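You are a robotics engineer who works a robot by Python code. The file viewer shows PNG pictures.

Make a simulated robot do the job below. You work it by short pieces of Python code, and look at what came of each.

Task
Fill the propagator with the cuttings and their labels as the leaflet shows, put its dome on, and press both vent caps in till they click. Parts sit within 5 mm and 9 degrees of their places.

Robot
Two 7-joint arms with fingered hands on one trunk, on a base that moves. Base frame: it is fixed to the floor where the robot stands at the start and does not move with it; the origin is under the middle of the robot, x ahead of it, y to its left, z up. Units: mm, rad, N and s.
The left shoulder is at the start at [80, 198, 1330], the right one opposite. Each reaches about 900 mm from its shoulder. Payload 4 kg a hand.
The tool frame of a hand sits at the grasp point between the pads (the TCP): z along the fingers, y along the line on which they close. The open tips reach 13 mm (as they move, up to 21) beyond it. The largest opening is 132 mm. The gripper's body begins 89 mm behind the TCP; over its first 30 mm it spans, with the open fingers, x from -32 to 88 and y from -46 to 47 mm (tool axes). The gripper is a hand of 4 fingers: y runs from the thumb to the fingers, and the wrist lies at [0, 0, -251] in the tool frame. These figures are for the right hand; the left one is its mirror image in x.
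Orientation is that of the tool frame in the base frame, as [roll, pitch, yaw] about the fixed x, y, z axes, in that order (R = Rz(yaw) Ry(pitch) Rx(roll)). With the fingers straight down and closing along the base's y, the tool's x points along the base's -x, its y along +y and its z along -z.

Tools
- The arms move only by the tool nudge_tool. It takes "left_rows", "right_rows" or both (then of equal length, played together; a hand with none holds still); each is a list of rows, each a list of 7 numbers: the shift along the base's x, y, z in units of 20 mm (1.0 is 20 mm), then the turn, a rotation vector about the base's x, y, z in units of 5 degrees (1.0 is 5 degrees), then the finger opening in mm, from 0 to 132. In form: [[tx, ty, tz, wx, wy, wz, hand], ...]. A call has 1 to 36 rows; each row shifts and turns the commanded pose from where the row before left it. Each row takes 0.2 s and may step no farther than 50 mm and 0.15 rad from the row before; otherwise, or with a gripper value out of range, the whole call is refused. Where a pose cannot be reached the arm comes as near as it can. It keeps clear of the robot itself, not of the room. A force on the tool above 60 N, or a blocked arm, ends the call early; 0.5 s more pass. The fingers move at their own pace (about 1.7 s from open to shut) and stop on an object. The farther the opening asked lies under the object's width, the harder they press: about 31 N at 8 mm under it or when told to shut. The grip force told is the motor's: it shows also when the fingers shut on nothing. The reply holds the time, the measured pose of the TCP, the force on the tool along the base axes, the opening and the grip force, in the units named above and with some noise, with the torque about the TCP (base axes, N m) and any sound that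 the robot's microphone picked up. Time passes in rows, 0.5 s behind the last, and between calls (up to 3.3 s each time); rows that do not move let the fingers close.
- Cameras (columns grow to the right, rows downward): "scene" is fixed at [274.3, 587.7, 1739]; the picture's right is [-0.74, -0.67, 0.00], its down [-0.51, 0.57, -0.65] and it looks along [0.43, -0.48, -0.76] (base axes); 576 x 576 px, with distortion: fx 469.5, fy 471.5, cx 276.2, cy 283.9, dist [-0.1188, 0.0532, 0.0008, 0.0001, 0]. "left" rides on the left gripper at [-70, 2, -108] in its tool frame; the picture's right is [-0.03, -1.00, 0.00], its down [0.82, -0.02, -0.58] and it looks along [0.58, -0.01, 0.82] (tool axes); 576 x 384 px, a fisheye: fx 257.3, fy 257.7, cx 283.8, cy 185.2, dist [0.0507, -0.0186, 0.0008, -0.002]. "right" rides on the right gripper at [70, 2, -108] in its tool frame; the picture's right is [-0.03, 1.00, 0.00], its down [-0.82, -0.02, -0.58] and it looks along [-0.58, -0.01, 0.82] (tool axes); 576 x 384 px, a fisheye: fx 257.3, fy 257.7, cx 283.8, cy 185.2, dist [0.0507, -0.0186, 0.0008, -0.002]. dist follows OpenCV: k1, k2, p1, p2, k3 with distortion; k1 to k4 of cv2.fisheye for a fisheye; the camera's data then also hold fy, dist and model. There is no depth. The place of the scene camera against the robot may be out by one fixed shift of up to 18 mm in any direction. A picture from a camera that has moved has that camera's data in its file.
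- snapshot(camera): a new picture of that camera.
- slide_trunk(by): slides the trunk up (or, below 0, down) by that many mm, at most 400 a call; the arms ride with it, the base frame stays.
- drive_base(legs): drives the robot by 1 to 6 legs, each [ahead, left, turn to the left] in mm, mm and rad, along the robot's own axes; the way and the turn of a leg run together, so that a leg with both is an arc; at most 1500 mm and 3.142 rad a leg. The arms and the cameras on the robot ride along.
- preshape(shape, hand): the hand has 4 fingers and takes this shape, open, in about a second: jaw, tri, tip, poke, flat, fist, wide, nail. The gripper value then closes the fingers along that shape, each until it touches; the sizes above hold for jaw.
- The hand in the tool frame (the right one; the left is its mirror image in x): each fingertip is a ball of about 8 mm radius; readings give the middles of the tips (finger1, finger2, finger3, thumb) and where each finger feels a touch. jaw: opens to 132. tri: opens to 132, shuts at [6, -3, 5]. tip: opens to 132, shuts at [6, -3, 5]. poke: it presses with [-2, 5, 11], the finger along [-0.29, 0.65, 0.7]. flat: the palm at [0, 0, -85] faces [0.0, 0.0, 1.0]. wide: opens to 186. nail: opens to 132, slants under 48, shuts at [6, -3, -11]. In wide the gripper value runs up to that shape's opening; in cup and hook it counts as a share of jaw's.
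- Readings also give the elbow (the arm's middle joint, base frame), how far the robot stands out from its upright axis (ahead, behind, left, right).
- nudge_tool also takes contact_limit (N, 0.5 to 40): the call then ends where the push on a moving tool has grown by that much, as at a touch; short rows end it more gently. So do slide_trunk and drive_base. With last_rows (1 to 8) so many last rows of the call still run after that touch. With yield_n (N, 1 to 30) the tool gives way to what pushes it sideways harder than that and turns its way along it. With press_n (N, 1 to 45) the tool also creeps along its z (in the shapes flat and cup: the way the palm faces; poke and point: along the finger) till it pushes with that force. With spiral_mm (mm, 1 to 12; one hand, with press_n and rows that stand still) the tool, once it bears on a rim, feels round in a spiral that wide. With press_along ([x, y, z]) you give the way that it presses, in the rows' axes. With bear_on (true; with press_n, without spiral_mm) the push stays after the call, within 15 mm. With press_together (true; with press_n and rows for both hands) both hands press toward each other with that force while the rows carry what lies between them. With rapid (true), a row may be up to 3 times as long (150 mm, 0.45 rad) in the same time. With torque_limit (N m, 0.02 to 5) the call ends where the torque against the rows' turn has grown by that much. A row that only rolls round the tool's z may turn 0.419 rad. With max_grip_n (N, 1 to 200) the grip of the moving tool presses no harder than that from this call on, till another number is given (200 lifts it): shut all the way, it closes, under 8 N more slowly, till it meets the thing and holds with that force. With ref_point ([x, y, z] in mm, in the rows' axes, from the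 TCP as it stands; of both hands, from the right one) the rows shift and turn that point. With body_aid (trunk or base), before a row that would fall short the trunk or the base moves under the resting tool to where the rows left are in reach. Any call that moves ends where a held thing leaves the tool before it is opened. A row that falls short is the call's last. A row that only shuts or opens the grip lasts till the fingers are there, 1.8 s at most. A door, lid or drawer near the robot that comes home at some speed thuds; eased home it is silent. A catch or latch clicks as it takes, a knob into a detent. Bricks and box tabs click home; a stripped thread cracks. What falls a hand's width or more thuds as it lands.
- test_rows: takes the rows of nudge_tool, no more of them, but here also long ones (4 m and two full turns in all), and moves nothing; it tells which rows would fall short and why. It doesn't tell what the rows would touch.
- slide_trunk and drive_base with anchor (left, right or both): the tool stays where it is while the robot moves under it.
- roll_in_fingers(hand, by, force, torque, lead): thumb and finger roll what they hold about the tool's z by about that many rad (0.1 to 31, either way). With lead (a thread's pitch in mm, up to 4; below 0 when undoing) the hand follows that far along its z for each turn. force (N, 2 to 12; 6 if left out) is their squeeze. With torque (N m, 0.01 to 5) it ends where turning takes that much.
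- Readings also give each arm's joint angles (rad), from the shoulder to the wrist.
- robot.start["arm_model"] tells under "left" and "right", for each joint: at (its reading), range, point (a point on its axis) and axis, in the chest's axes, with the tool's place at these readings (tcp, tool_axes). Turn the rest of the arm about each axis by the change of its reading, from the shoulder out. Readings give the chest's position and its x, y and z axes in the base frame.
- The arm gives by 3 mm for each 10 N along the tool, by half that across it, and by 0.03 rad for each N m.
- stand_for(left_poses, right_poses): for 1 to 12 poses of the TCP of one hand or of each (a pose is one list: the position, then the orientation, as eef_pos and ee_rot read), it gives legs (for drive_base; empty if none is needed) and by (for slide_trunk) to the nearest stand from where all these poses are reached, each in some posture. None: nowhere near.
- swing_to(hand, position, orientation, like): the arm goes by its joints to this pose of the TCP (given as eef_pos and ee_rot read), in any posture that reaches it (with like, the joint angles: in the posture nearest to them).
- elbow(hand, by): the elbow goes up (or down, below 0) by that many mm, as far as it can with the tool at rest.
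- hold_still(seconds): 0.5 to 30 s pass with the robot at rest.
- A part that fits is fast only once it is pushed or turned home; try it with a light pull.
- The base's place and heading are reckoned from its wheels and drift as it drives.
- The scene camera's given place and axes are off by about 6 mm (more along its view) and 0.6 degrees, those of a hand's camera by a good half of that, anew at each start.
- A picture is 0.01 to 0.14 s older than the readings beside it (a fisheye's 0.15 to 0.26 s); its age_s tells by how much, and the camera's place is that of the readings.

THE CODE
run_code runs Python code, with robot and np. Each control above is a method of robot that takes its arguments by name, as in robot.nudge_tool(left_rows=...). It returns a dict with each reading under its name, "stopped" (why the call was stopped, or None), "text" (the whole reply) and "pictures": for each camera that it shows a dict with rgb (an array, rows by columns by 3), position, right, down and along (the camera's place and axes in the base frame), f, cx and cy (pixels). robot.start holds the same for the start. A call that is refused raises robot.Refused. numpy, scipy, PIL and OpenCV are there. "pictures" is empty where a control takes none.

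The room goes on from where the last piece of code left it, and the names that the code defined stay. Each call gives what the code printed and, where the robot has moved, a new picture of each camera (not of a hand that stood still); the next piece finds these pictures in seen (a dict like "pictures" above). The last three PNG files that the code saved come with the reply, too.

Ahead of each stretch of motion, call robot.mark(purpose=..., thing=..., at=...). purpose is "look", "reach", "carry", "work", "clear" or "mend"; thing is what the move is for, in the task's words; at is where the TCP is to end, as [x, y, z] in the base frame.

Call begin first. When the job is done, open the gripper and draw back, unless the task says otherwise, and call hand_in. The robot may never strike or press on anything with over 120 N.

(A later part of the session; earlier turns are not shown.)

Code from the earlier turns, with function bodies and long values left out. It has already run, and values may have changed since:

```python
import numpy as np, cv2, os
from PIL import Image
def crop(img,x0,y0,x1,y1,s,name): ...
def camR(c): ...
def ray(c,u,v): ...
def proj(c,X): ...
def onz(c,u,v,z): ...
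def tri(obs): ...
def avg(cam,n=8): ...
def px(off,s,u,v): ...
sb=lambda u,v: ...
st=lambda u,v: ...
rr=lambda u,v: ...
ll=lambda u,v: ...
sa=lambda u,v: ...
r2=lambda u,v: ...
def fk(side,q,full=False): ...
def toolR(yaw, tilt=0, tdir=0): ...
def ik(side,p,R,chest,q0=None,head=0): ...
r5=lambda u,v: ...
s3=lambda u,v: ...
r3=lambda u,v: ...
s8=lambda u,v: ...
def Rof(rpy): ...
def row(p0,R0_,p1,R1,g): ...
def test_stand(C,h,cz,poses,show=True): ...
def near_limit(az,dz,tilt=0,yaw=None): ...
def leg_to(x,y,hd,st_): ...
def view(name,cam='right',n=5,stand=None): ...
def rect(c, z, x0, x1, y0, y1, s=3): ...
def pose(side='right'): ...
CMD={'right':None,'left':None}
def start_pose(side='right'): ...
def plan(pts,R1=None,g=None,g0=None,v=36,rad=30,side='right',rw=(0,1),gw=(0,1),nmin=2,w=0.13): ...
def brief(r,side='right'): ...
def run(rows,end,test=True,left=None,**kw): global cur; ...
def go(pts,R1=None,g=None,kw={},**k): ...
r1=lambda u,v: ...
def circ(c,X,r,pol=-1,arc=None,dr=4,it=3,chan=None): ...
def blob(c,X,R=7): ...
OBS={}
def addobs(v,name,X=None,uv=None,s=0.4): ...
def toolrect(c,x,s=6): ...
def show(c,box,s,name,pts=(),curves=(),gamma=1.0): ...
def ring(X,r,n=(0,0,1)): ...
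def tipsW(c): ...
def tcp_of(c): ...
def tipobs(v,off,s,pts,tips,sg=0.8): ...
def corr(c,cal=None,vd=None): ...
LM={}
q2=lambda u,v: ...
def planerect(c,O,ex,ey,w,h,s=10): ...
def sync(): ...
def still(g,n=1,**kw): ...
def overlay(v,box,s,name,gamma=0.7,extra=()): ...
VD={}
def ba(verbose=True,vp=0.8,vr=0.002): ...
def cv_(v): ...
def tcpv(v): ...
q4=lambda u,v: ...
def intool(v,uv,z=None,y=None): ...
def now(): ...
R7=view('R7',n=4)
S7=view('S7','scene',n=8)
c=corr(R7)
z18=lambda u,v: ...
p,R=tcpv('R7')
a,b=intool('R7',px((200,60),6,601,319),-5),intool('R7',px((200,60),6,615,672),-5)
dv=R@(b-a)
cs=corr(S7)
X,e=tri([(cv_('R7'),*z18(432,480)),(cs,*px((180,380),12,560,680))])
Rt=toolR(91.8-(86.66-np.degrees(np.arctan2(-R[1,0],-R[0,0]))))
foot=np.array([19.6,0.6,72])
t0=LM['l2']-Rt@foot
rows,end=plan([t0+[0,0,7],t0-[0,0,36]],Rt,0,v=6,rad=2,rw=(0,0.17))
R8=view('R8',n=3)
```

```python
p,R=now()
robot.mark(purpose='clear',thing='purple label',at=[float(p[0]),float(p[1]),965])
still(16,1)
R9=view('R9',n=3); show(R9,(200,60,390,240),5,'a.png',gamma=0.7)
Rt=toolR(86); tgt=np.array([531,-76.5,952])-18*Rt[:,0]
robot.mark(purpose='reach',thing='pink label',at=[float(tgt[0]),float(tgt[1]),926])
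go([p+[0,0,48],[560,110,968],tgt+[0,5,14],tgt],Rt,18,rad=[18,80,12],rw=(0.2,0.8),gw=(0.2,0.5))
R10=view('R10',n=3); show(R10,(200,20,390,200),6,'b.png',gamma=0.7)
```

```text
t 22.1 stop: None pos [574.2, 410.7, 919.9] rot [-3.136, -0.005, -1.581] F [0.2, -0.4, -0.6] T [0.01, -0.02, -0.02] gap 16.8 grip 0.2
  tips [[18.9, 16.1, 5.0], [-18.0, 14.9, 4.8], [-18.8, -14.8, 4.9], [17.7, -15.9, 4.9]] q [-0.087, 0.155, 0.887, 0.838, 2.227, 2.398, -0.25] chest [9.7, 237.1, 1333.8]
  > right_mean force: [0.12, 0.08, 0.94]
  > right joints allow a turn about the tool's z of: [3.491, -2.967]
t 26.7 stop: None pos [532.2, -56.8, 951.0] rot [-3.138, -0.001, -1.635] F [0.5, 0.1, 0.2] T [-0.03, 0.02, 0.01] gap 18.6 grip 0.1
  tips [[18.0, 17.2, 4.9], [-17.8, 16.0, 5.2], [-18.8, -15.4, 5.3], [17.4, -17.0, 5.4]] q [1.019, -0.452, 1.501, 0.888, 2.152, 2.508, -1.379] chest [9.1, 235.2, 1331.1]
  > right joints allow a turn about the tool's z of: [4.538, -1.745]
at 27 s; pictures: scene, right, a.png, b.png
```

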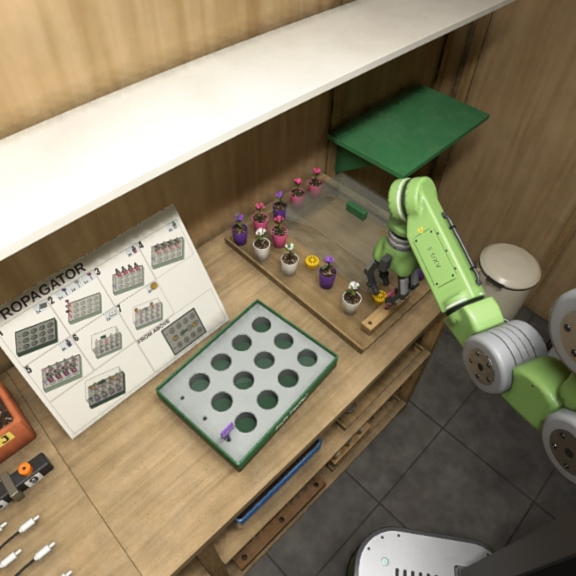

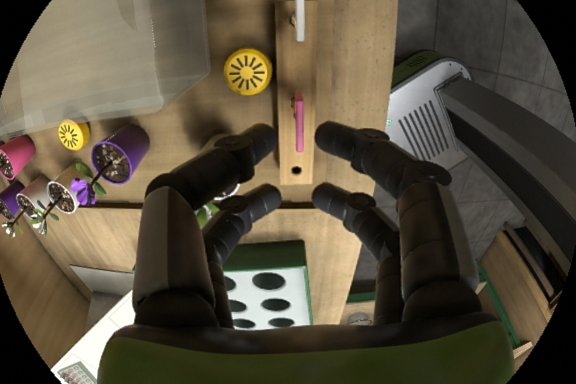

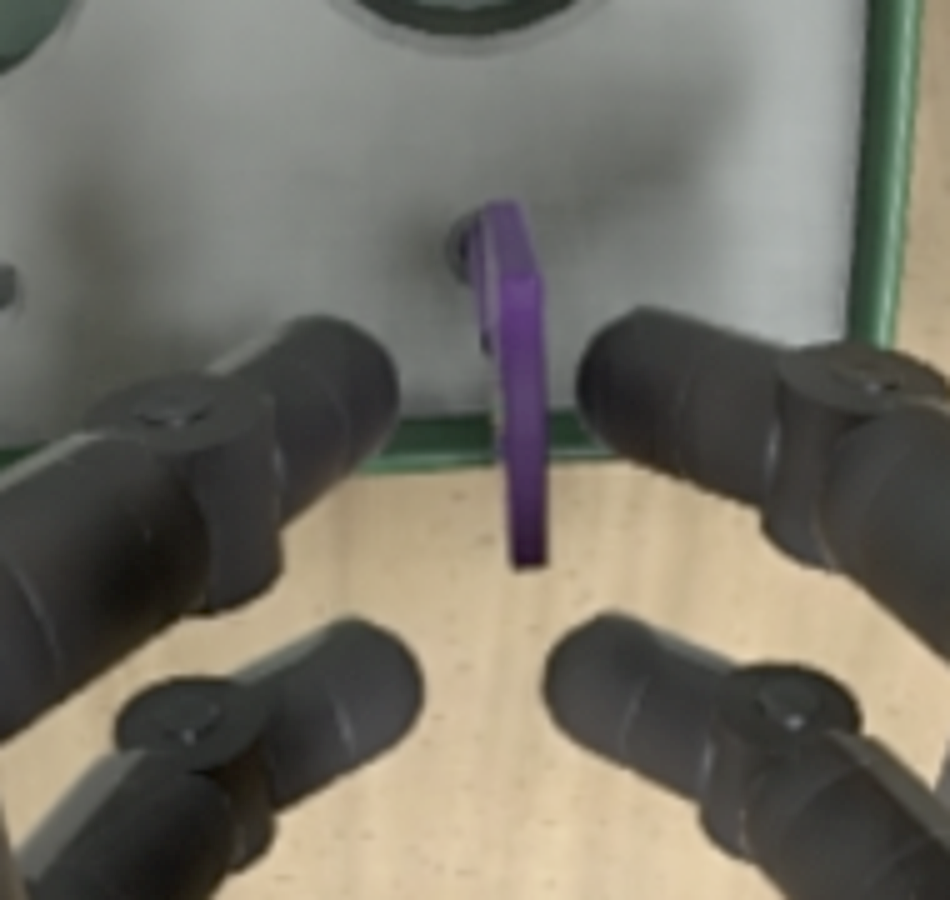

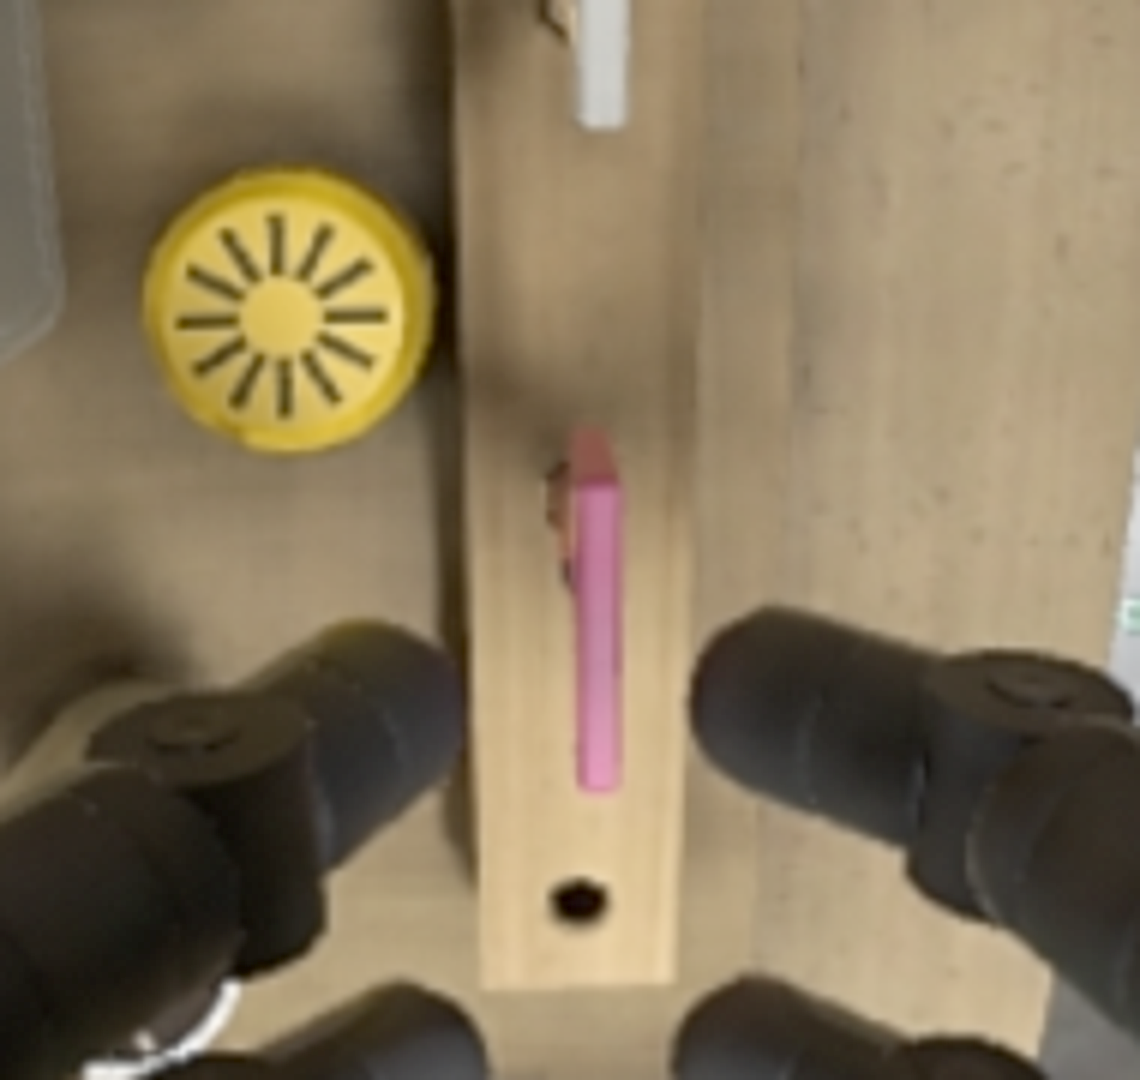

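```python
w6=lambda u,v:px((200,20),6,u,v)
c=corr(R10)
addobs('R10','capN',uv=w6(281,317),s=0.3); addobs('R10','lbP',uv=w6(580,901),s=0.3); addobs('R10','blkA',uv=w6(482,988),s=0.5)
X,r,e=circ(c,LM['h23'],21); addobs('R10','h23',uv=proj(c,X),s=0.3); print(X-LM['h23'])
ba(False); c=cv_('R10'); print(VD['R10'],LM['lbP'],LM['capN'],LM['lbK'],LM['lbW'])
a,b=onz(c,*w6(598,480),930.5),onz(c,*w6(599,793),930.5); print(a,b,(a+b)/2,np.linalg.norm(a-b),np.degrees(np.arctan2(*(b-a)[[1,0]])))
print('hole',onz(c,*w6(580,497),871.5),'white far end',onz(c,*w6(603,130),930.5))
print('cap radius',np.linalg.norm(onz(c,*w6(143,312),863)-onz(c,*w6(436,308),863))/2)
```

```text
[-1.4  0.6  0. ]
[ 1.1 -0.3 -0.  -0.  -0.   0. ] [534.  -12.5 871.9] [564.5 -97.6 866.4] [529.6 -72.3 870.5] [ 523.9 -130.3  872.7]
[528.8 -91.  930.5] [530.8 -60.6 930.5] [529.8 -75.8 930.5] 30.534611135744587 86.29043668583111
hole [529.6 -71.8 871.5] white far end [ 526.2 -120.7  930.5]
cap radius 18.624870683955475
at 27 s; pictures: none, as the robot has not moved
```

```python
CMD['right']=tcpv('R10')
Rt=toolR(86.3,3.9,86.3); tgt=np.array([529.8,-75.2,920.5])-Rt@[18,0.5,5]
go([tgt],Rt,16,v=12)
still(0,1,max_grip_n=15)
R11=view('R11',n=3); show(R11,(200,60,390,240),6,'a.png',gamma=0.7)
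```

```text
t 28.1 stop: None pos [530.0, -57.0, 927.6] rot [3.134, 0.072, -1.636] F [0.2, 0.0, 0.6] T [-0.01, 0.02, 0.03] gap 16.3 grip 0.1
  tips [[16.9, 16.3, 5.5], [-18.5, 15.7, 6.0], [-18.8, -15.4, 5.3], [18.0, -16.0, 5.2]] q [1.063, -0.415, 1.422, 0.88, 2.238, 2.482, -1.381] chest [9.1, 235.2, 1331.1]
  > right joints allow a turn about the tool's z of: [4.712, -1.745]
t 29.2 stop: None pos [529.8, -56.8, 927.6] rot [3.134, 0.072, -1.636] F [0.4, -0.8, -0.4] T [-0.01, 0.0, 0.0] gap 0.0 grip 14.8
  tips [[18.0, 9.1, 5.0], [-17.9, 4.5, 5.2], [-18.1, -6.6, 3.8], [17.9, -6.3, 5.2]] q [1.061, -0.415, 1.424, 0.88, 2.238, 2.482, -1.381] chest [9.0, 235.3, 1331.1]
  > right_mean force: [-0.17, 0.06, 0.09]
  > right_touch: [[17.6, 2.6, 5.0], -, -, [18.0, -0.1, 4.8]]
  > right joints allow a turn about the tool's z of: [4.712, -1.745]
at 29 s; pictures: scene, right, a.png
```

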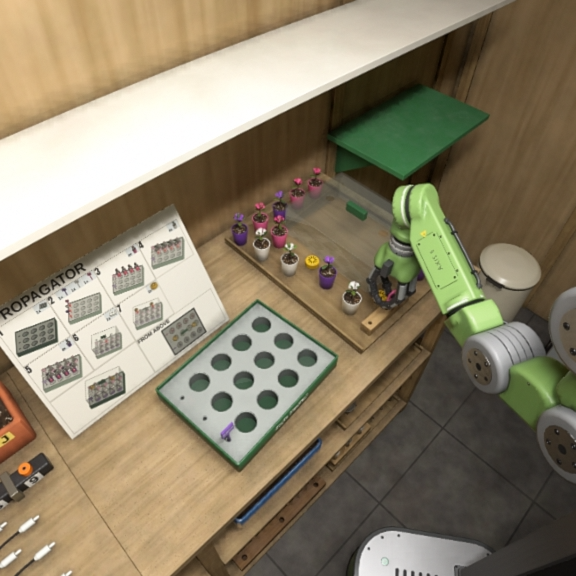

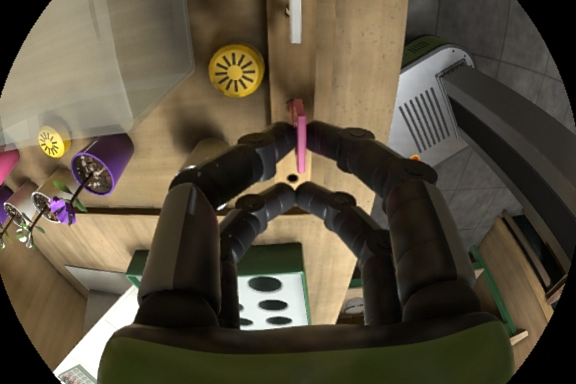

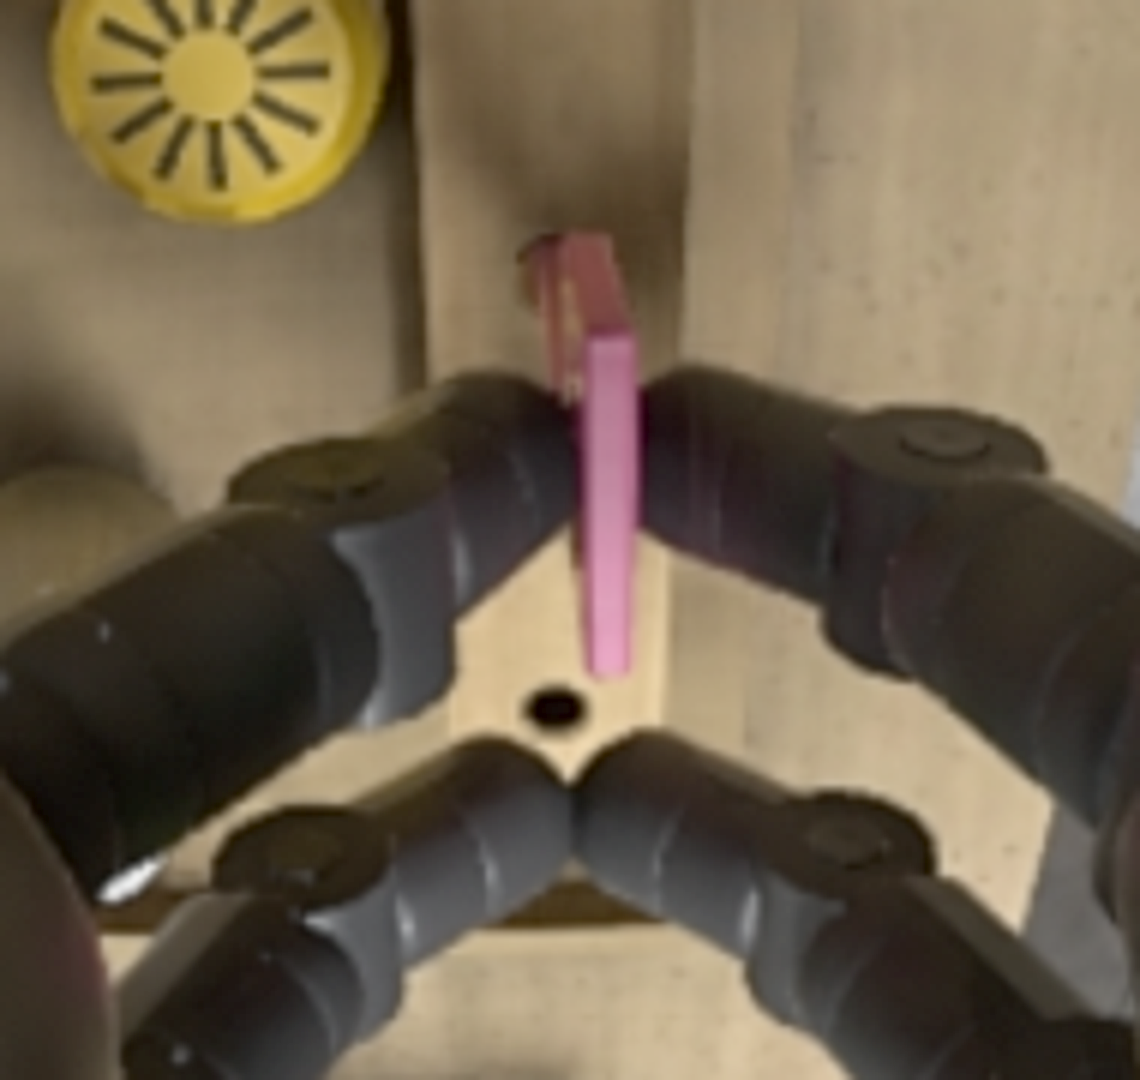

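```python
p,R=now(); Rt=toolR(91.0); foot=np.array([19.,0.3,73])
tgt=LM['l0']+[0,0,9]-Rt@foot; print(tgt)
robot.mark(purpose='carry',thing='pink label',at=(tgt-[0,0,30]).tolist())
go([p-R[:,2]*48,[560,110,976],[tgt[0]-4,tgt[1]-8,972],tgt],Rt,0,v=36,rad=[16,80,18],rw=(0.12,0.8))
R12=view('R12',n=4); show(R12,(260,65,340,185),10,'a.png',gamma=0.9)
```

```text
[705.9 415.8 951.9]
t 33.8 stop: None pos [706.7, 416.0, 952.6] rot [-3.137, -0.001, -1.555] F [-0.4, 0.0, -0.6] T [0.01, -0.03, 0.02] gap 0.0 grip 15.5
  tips [[18.0, 9.1, 5.0], [-18.2, 4.5, 4.0], [-17.0, -5.9, 4.2], [17.2, -5.3, 4.8]] q [0.04, 0.845, 0.38, 0.485, 2.417, 2.107, -0.211] chest [10.5, 237.3, 1333.2]
  > right_touch: [[18.0, 3.5, 5.2], -, -, [18.2, 0.1, 5.1]]
  > right joints allow a turn about the tool's z of: [3.316, -2.793]
at 34 s; pictures: scene, right, a.png
```

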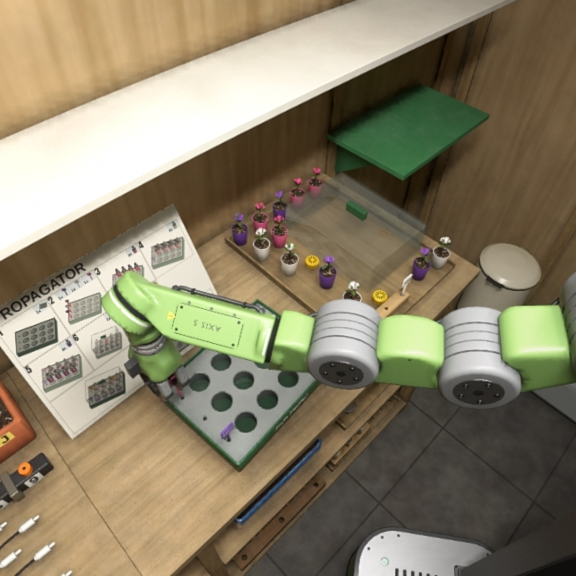

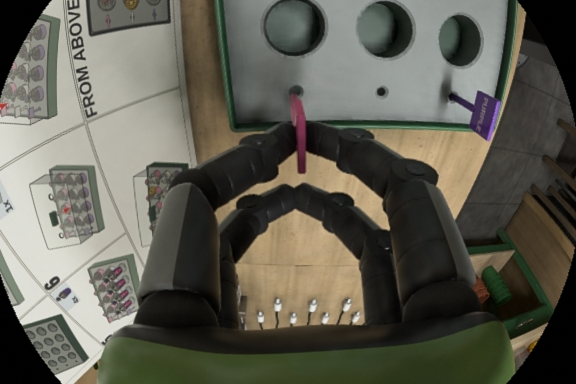

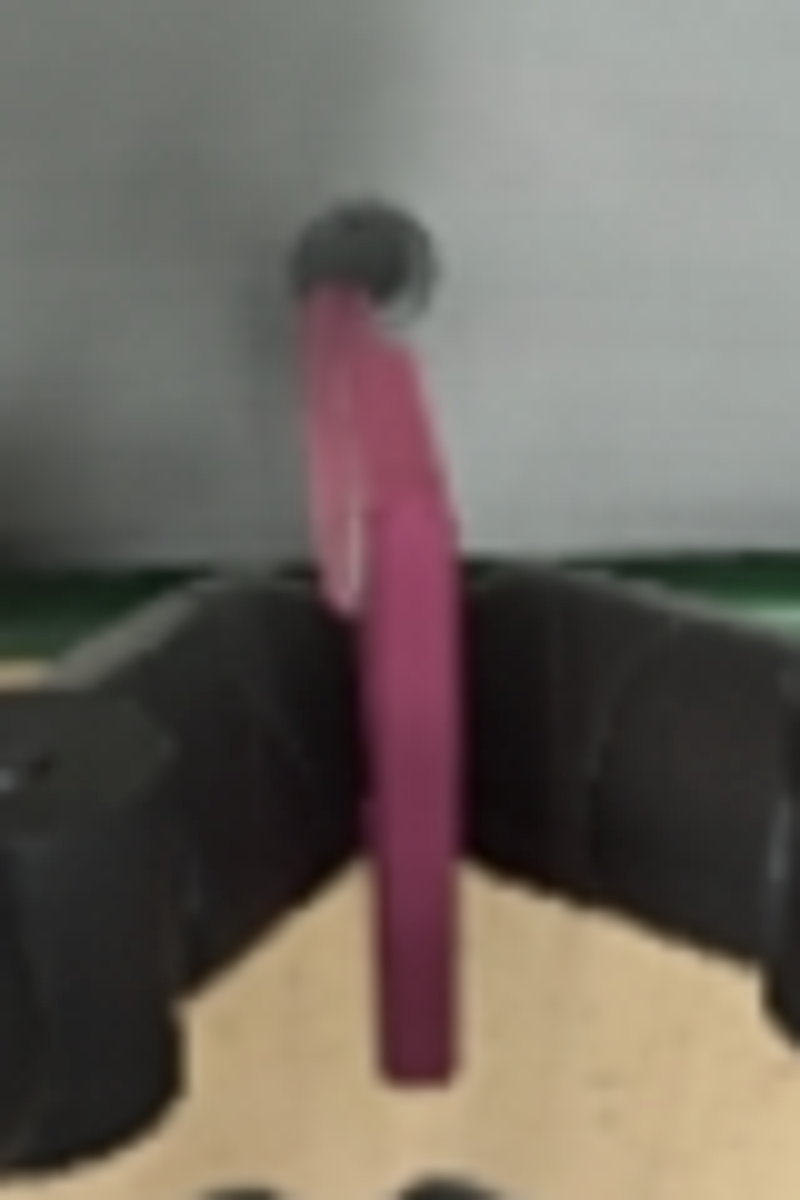

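```python
z10=lambda u,v:px((260,65),10,u,v)
c=corr(R12)
for n in ('h20','h10','h00'):
    X,r,e=circ(c,LM[n],21.3); addobs('R12',n,uv=proj(c,X),s=0.25); print(n,X-LM[n],r,e)
addobs('R12','l0',uv=z10(365,266),s=0.3); X=blob(c,LM['l1']); addobs('R12','l1',uv=proj(c,X),s=0.4)
ba(False); p,R=tcpv('R12'); print(VD['R12'],LM['l0'],LM['l1'],LM['l2'])
print('hole in tool',(LM['l0']-p)@R,'foot near edge',intool('R12',z10(335,285),73))
a,b=intool('R12',z10(412,495),-4),intool('R12',z10(420,1085),-4); print(a,b,(a+b)/2)
dv=R@(b-a); paz=np.degrees(np.arctan2(dv[1],dv[0])); print('plate azimuth',paz)
crop(R12['rgb'],0,0,200,384,4,'a.png')
Image.fromarray(np.rot90(np.array(Image.open('a.png')),-1)).save('a.png')
crop(R12['rgb'],430,70,520,160,10,'b.png')
```

```text
h20 [-0.8 -2.1  0. ] 21.244971748016738 0.1017931531224292
h10 [-1. -2.  0.] 21.28520804651657 0.09629780383093589
h00 [-1.3 -1.7  0. ] 21.259452645356124 0.08868130073306801
[ 0.4  0.8  0.2  0.  -0.  -0. ] [705.1 395.9 870.2] [639.5 394.  870.3] [573.4 392.1 870.1]
hole in tool [21.6  2.8 81.8] foot near edge [22.4  0.3 73. ]
[33.2  1.5 -4. ] [ 3.2  1.9 -4. ] [18.2  1.7 -4. ]
plate azimuth 91.79685254537915
at 34 s; pictures: a.png, b.png
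```

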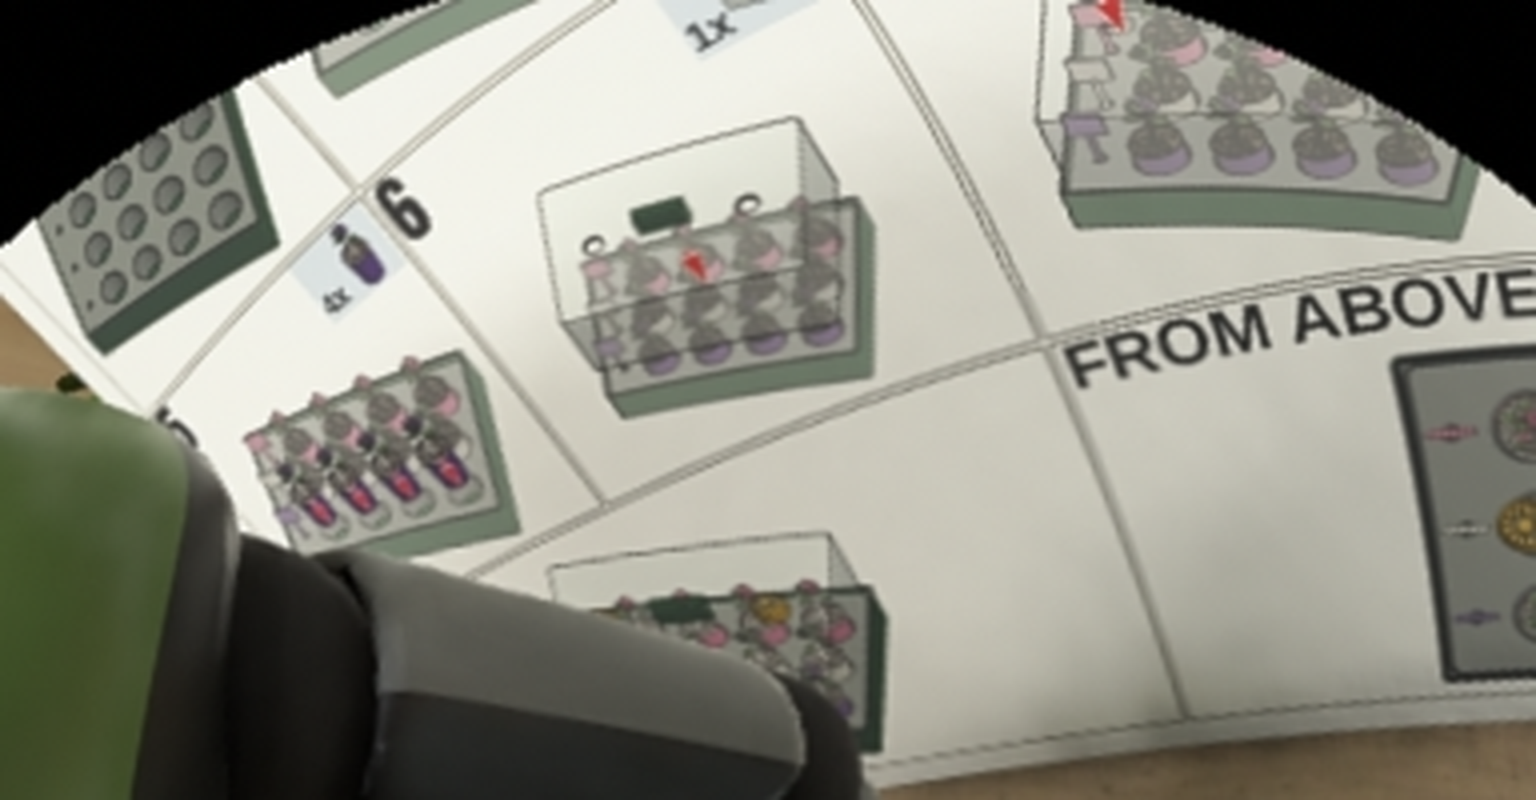

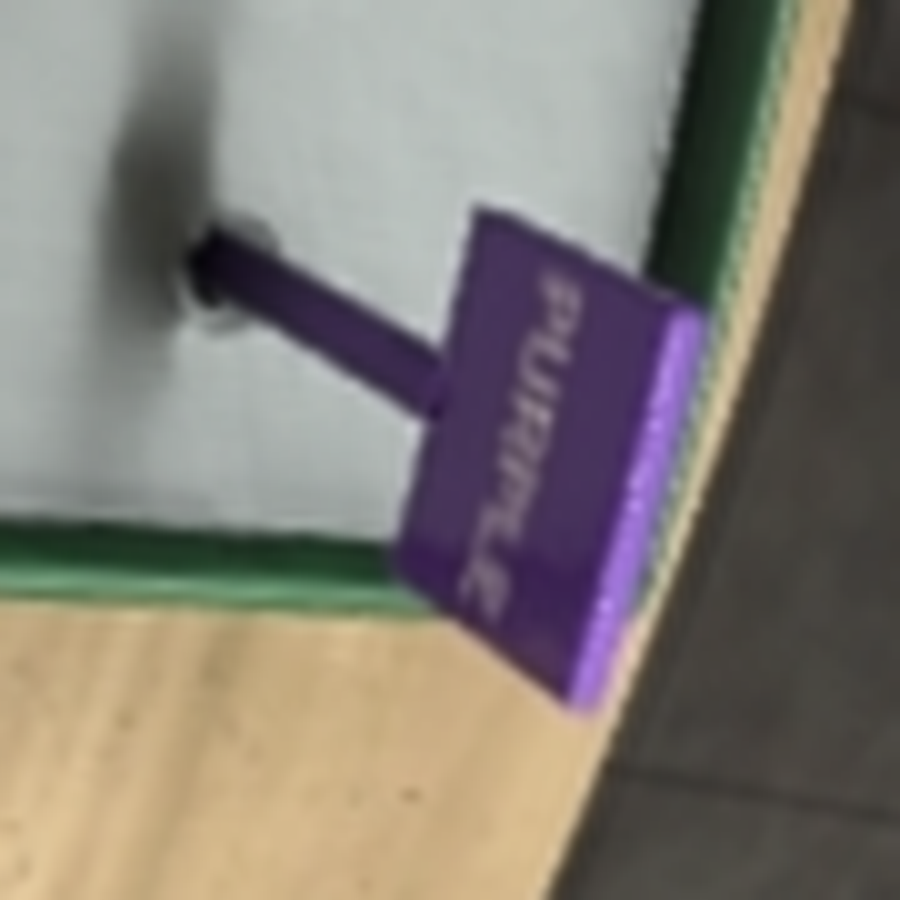

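```python
c=cv_('R12')
for z in (924,926): 
    a,b=onz(c,*px((430,70),10,688,312),z),onz(c,*px((430,70),10,585,712),z); print('purple top',z,a,b,(a+b)/2-LM['l2'],np.degrees(np.arctan2(*(b-a)[[1,0]])))
CMD['right']=(p,R)
Rt=toolR(np.degrees(np.arctan2(-R[1,0],-R[0,0]))); foot=np.array([19.4,0.4,73])
t0=LM['l0']-Rt@foot; print(t0)
rows,end=plan([t0+[0,0,5],t0-[0,0,27]],Rt,0,v=6,rad=2)
run(rows,end,contact_limit=2.5)
R13=view('R13',n=3); show(R13,(260,65,340,185),8,'a.png',gamma=0.9)
```

```text
purple top 924 [571.8 377.1 924. ] [570. 407. 924.] [-2.4  0.  53.9] 93.36840642659254
purple top 926 [573.8 376.7 926. ] [572.1 406.1 926. ] [-0.4 -0.6 55.9] 93.3684064265924
[705.2 415.3 943.2]
t 36.3 stop: stopped in row 9 (right hand): the force on the tool changed by as much as was asked; the commanded pose now lies on the row's line, as far along as the tool got pos [703.6, 413.4, 919.4] rot [-3.137, -0.001, -1.555] F [0.1, -0.1, 0.6] T [0.0, -0.02, 0.01] gap 0.0 grip 14.8
  tips [[18.0, 9.1, 5.0], [-18.2, 4.5, 4.0], [-17.0, -5.9, 4.2], [17.2, -5.3, 4.8]] q [0.044, 0.829, 0.323, 0.504, 2.464, 2.023, -0.168] chest [10.6, 237.3, 1333.2]
  > right_touch: [[17.5, 4.1, 4.7], -, -, [18.6, -0.1, 4.5]]
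  > right joints allow a turn about the tool's z of: [3.142, -2.967]
  > stopped in row 9 (right hand): the force on the tool changed by as much as was asked; the commanded pose now lies on the row's line, as far along as the tool got
at 36 s; pictures: scene, right, a.png
```

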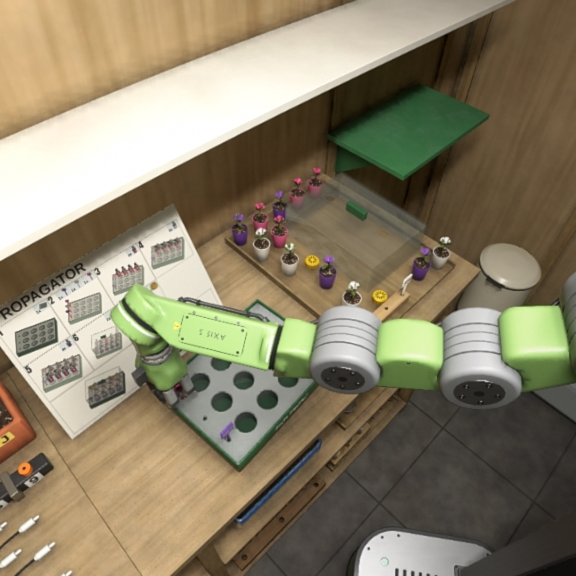

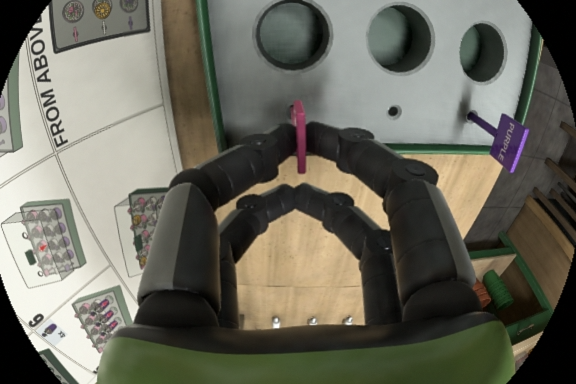

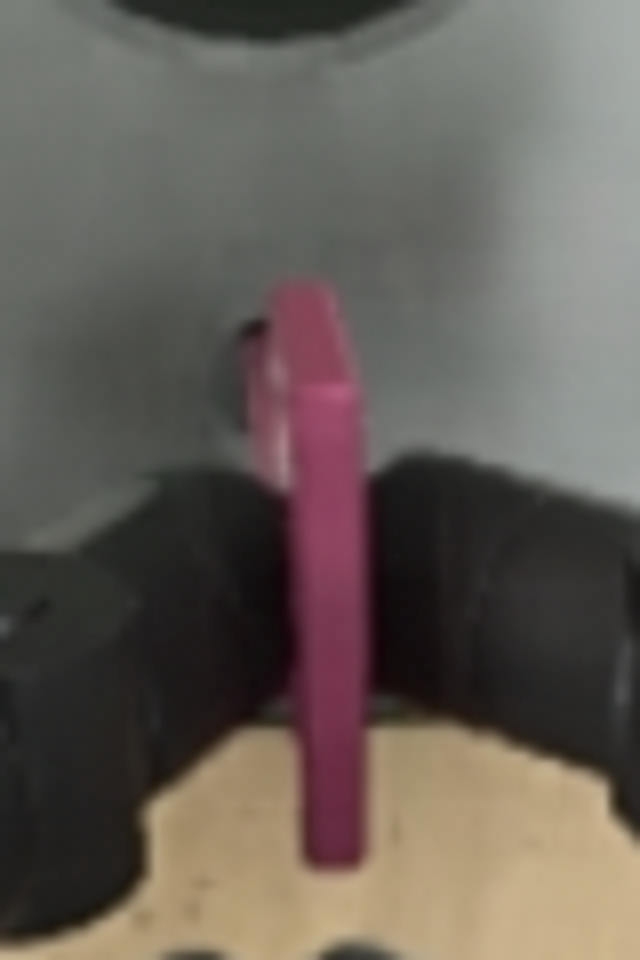

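```python
p,R=now()
robot.mark(purpose='clear',thing='pink label',at=[float(p[0]),float(p[1]),965])
still(16,1)
R14=view('R14',n=3); show(R14,(260,65,340,185),7,'a.png',gamma=0.9)
Rt=toolR(86.3); tgt=np.array([525.2,-135.7,950])-18*Rt[:,0]
robot.mark(purpose='reach',thing='white label',at=[float(tgt[0]),float(tgt[1]),926])
go([p+[0,0,48],[560,110,968],tgt+[1,15,14],tgt],Rt,16,rad=[18,80,14],rw=(0.2,0.8),v=38)
R15=view('R15',n=3); show(R15,(200,20,390,200),6,'b.png',gamma=0.7)
```

```text
t 37.6 stop: None pos [703.1, 411.6, 920.9] rot [3.141, -0.007, -1.556] F [-0.3, -0.1, -1.1] T [0.0, 0.02, 0.0] gap 16.1 grip 0.0
  tips [[18.4, 16.5, 5.1], [-18.2, 15.0, 4.8], [-17.8, -15.2, 4.9], [18.9, -16.5, 5.2]] q [0.044, 0.843, 0.312, 0.49, 2.461, 2.025, -0.169] chest [10.5, 237.2, 1333.2]
  > right_mean force: [0.24, 0.24, 0.19]
  > right joints allow a turn about the tool's z of: [3.142, -2.967]
t 42.4 stop: None pos [525.3, -117.3, 950.1] rot [3.14, 0.0, -1.631] F [0.1, -0.6, -0.1] T [0.0, -0.02, 0.02] gap 17.2 grip 0.0
  tips [[18.4, 16.5, 5.1], [-18.2, 16.0, 5.5], [-17.8, -15.8, 5.0], [18.9, -16.5, 5.2]] q [1.157, -0.335, 1.461, 0.784, 2.189, 2.457, -1.482] chest [10.5, 237.1, 1332.7]
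  > right joints allow a turn about the tool's z of: [4.712, -1.571]
at 42 s; pictures: scene, right, a.png, b.png
```

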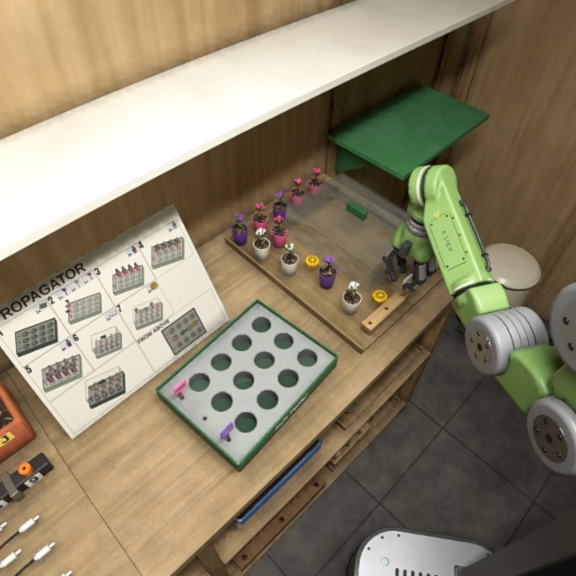

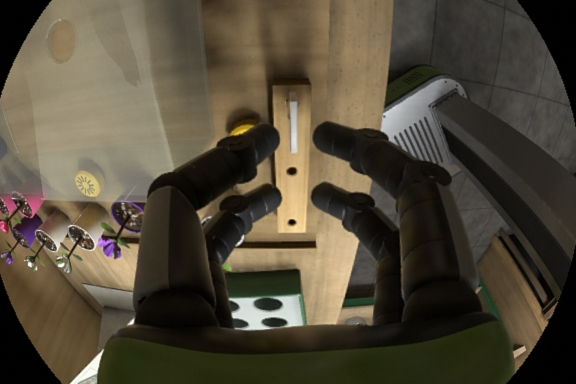

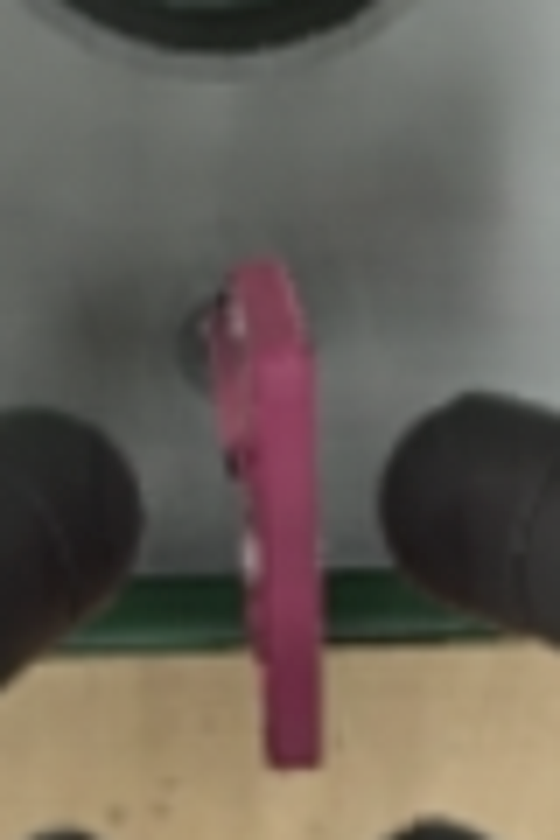

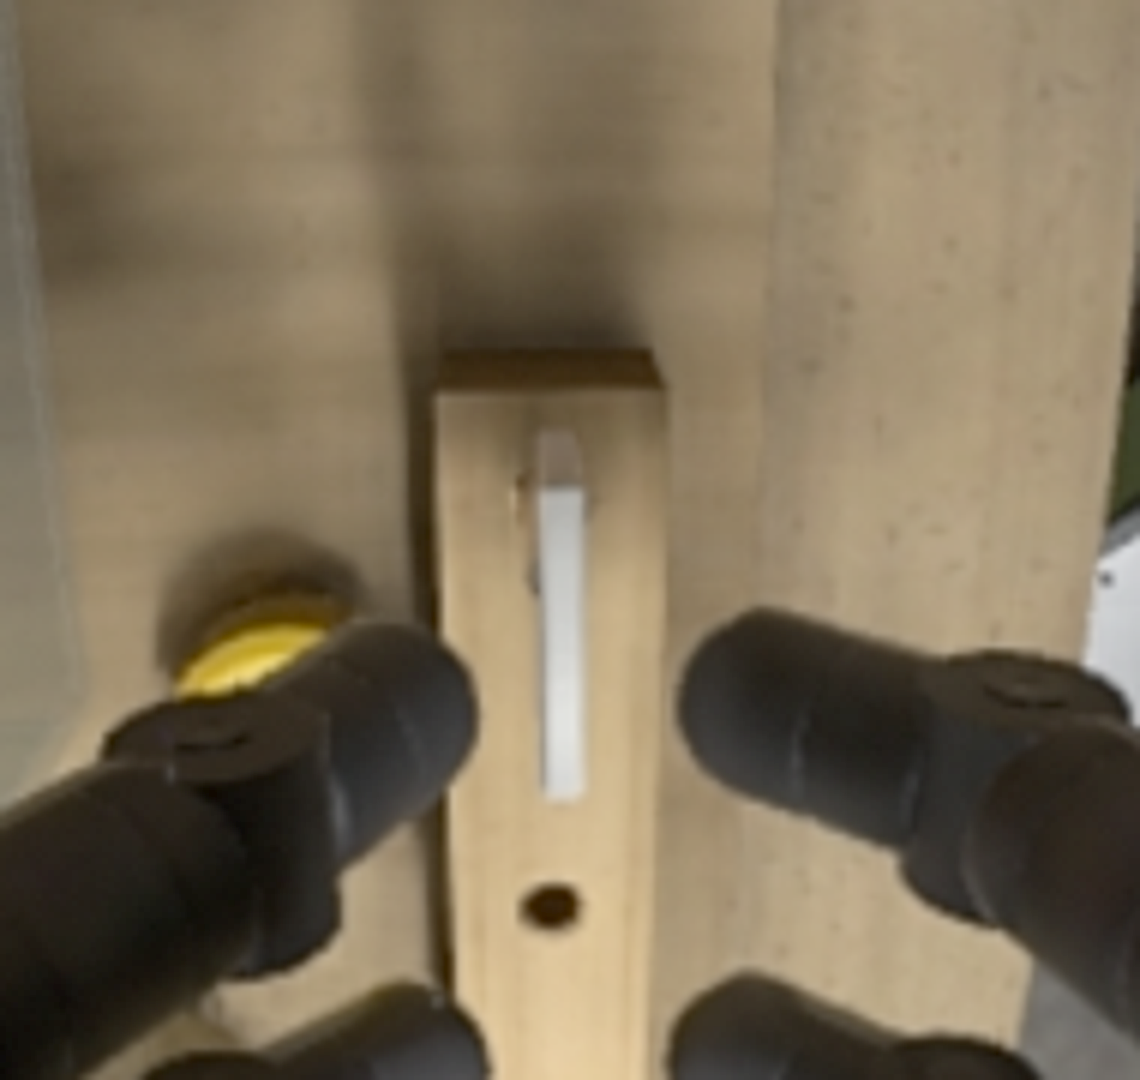

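```python
c=corr(R15)
addobs('R15','lbK',uv=w6(551,906),s=0.3); X=blob(c,LM['lbP'],6); addobs('R15','lbP',uv=proj(c,X),s=0.4)
X,r,e=circ(c,LM['h23'],21); addobs('R15','h23',uv=proj(c,X),s=0.4); print(X-LM['h23'])
ba(False); c=cv_('R15'); print(VD['R15'],LM['lbP'],LM['lbK'],LM['lbW'])
a,b=onz(c,*w6(562,487),931),onz(c,*w6(564,801),931); m=(a+b)/2; az=np.degrees(np.arctan2(*(b-a)[[1,0]])); print(a,b,m,np.linalg.norm(a-b),az)
hw=2*LM['lbK']-LM['lbP']; print('hole',onz(c,*w6(555,497),872),hw)
lean=np.degrees(np.arctan2(hw[1]-m[1],59)); print(lean)
if abs(lean-4)<2.5:
    CMD['right']=tcpv('R15')
    Rt=toolR(az,lean,az); tgt=np.array([m[0],m[1]+0.6,921])-Rt@[18,0.5,5]
    go([tgt],Rt,16,v=12)
    still(0,1,max_grip_n=15)
    R16=view('R16',n=3); show(R16,(200,60,390,240),5,'a.png',gamma=0.7)
```

```text
[-0.4 -0.7  0. ]
[ 0.   0.   0.1  0.  -0.  -0. ] [533.8 -12.6 872.1] [529.5 -72.2 872. ] [ 523.8 -130.3  873. ]
[ 524.  -150.4  931. ] [ 526.  -120.1  931. ] [ 525.  -135.3  931. ] 30.381353350978042 86.09677617568123
hole [ 524.4 -131.8  872. ] [ 525.1 -131.8  871.9]
3.3581139256637904
t 43.7 stop: None pos [526.9, -115.4, 928.9] rot [3.136, 0.059, -1.64] F [0.1, 1.2, -0.5] T [0.01, -0.03, -0.02] gap 17.2 grip 0.0
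  tips [[18.4, 16.5, 5.1], [-18.2, 16.0, 5.5], [-17.8, -15.8, 5.0], [18.9, -16.5, 5.2]] q [1.18, -0.281, 1.375, 0.766, 2.26, 2.431, -1.464] chest [10.7, 237.0, 1332.7]
  > right joints allow a turn about the tool's z of: [4.712, -1.571]
t 45.0 stop: None pos [526.7, -115.8, 928.8] rot [3.136, 0.056, -1.637] F [-0.2, 1.1, 0.6] T [0.0, 0.03, -0.01] gap 0.0 grip 14.9
  tips [[18.0, 8.8, 4.8], [-17.7, 5.4, 3.9], [-18.0, -6.0, 4.0], [18.0, -4.9, 5.2]] q [1.18, -0.283, 1.375, 0.77, 2.26, 2.428, -1.463] chest [10.6, 237.1, 1332.7]
  > right_mean force: [-0.03, -0.01, 0.31]
  > right_touch: [[17.8, 4.0, 5.6], -, -, [18.5, 0.1, 5.2]]
  > right joints allow a turn about the tool's z of: [4.712, -1.571]
at 45 s; pictures: scene, right, a.png
```

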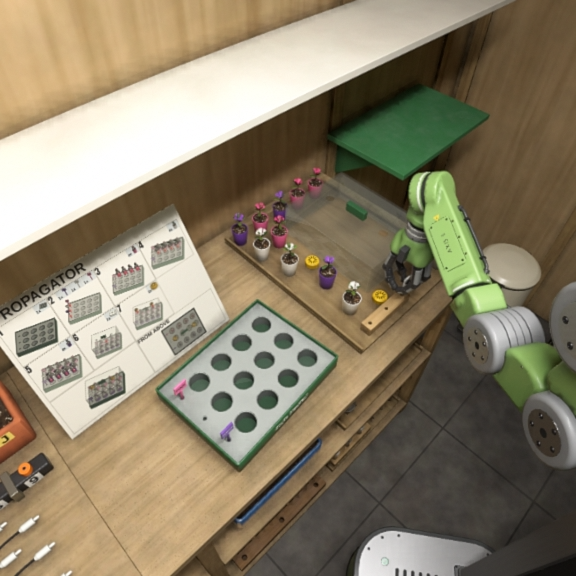

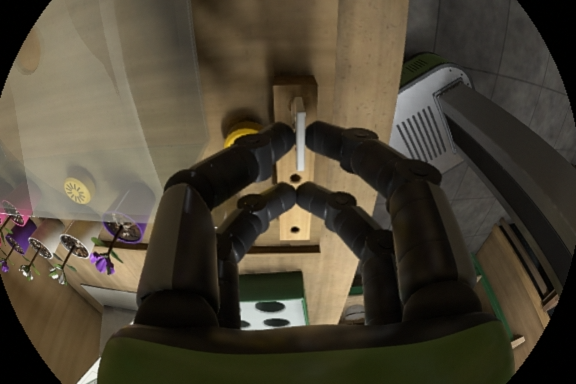

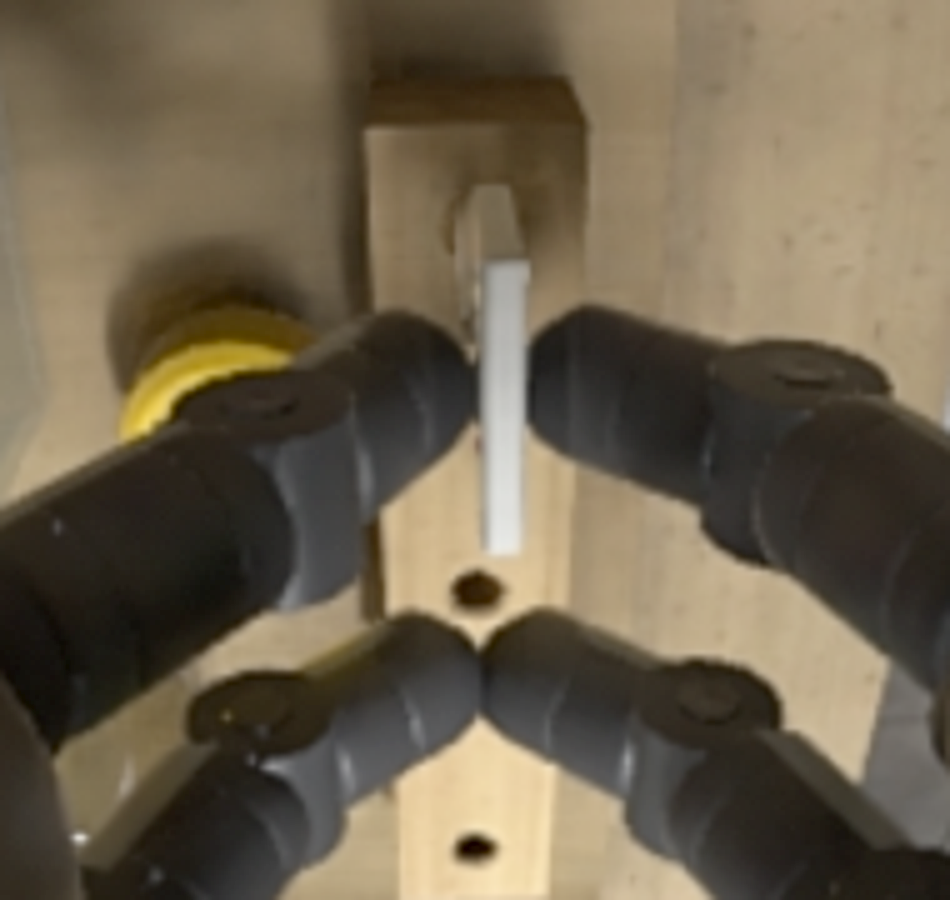

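```python
p,R=now(); Rt=toolR(91.0); foot=np.array([20.,0.8,74])
tgt=LM['l1']+[0,-1,9]-Rt@foot; print(tgt)
robot.mark(purpose='carry',thing='white label',at=(tgt-[0,0,30]).tolist())
go([p-R[:,2]*48,[545,60,977],[tgt[0]-2,tgt[1]-10,972],tgt],Rt,0,v=38,rad=[16,80,18],rw=(0.12,0.8))
R17=view('R17',n=4); show(R17,(260,65,340,185),10,'a.png',gamma=0.9)
```

```text
[639.9 413.1 953.2]
t 49.7 stop: None pos [639.3, 412.0, 953.8] rot [-3.139, 0.001, -1.556] F [0.0, 0.8, -1.6] T [0.02, -0.01, 0.01] gap 0.0 grip 15.2
  tips [[18.0, 8.8, 4.8], [-18.4, 4.3, 3.8], [-18.0, -6.0, 4.0], [18.0, -4.9, 5.2]] q [-0.016, 0.449, 0.738, 0.679, 2.25, 2.37, -0.323] chest [10.5, 238.1, 1332.2]
  > right_touch: [[17.6, 3.0, 5.0], -, -, [17.4, -1.9, 5.3]]
  > right joints allow a turn about the tool's z of: [3.491, -2.793]
at 50 s; pictures: scene, right, a.png
```

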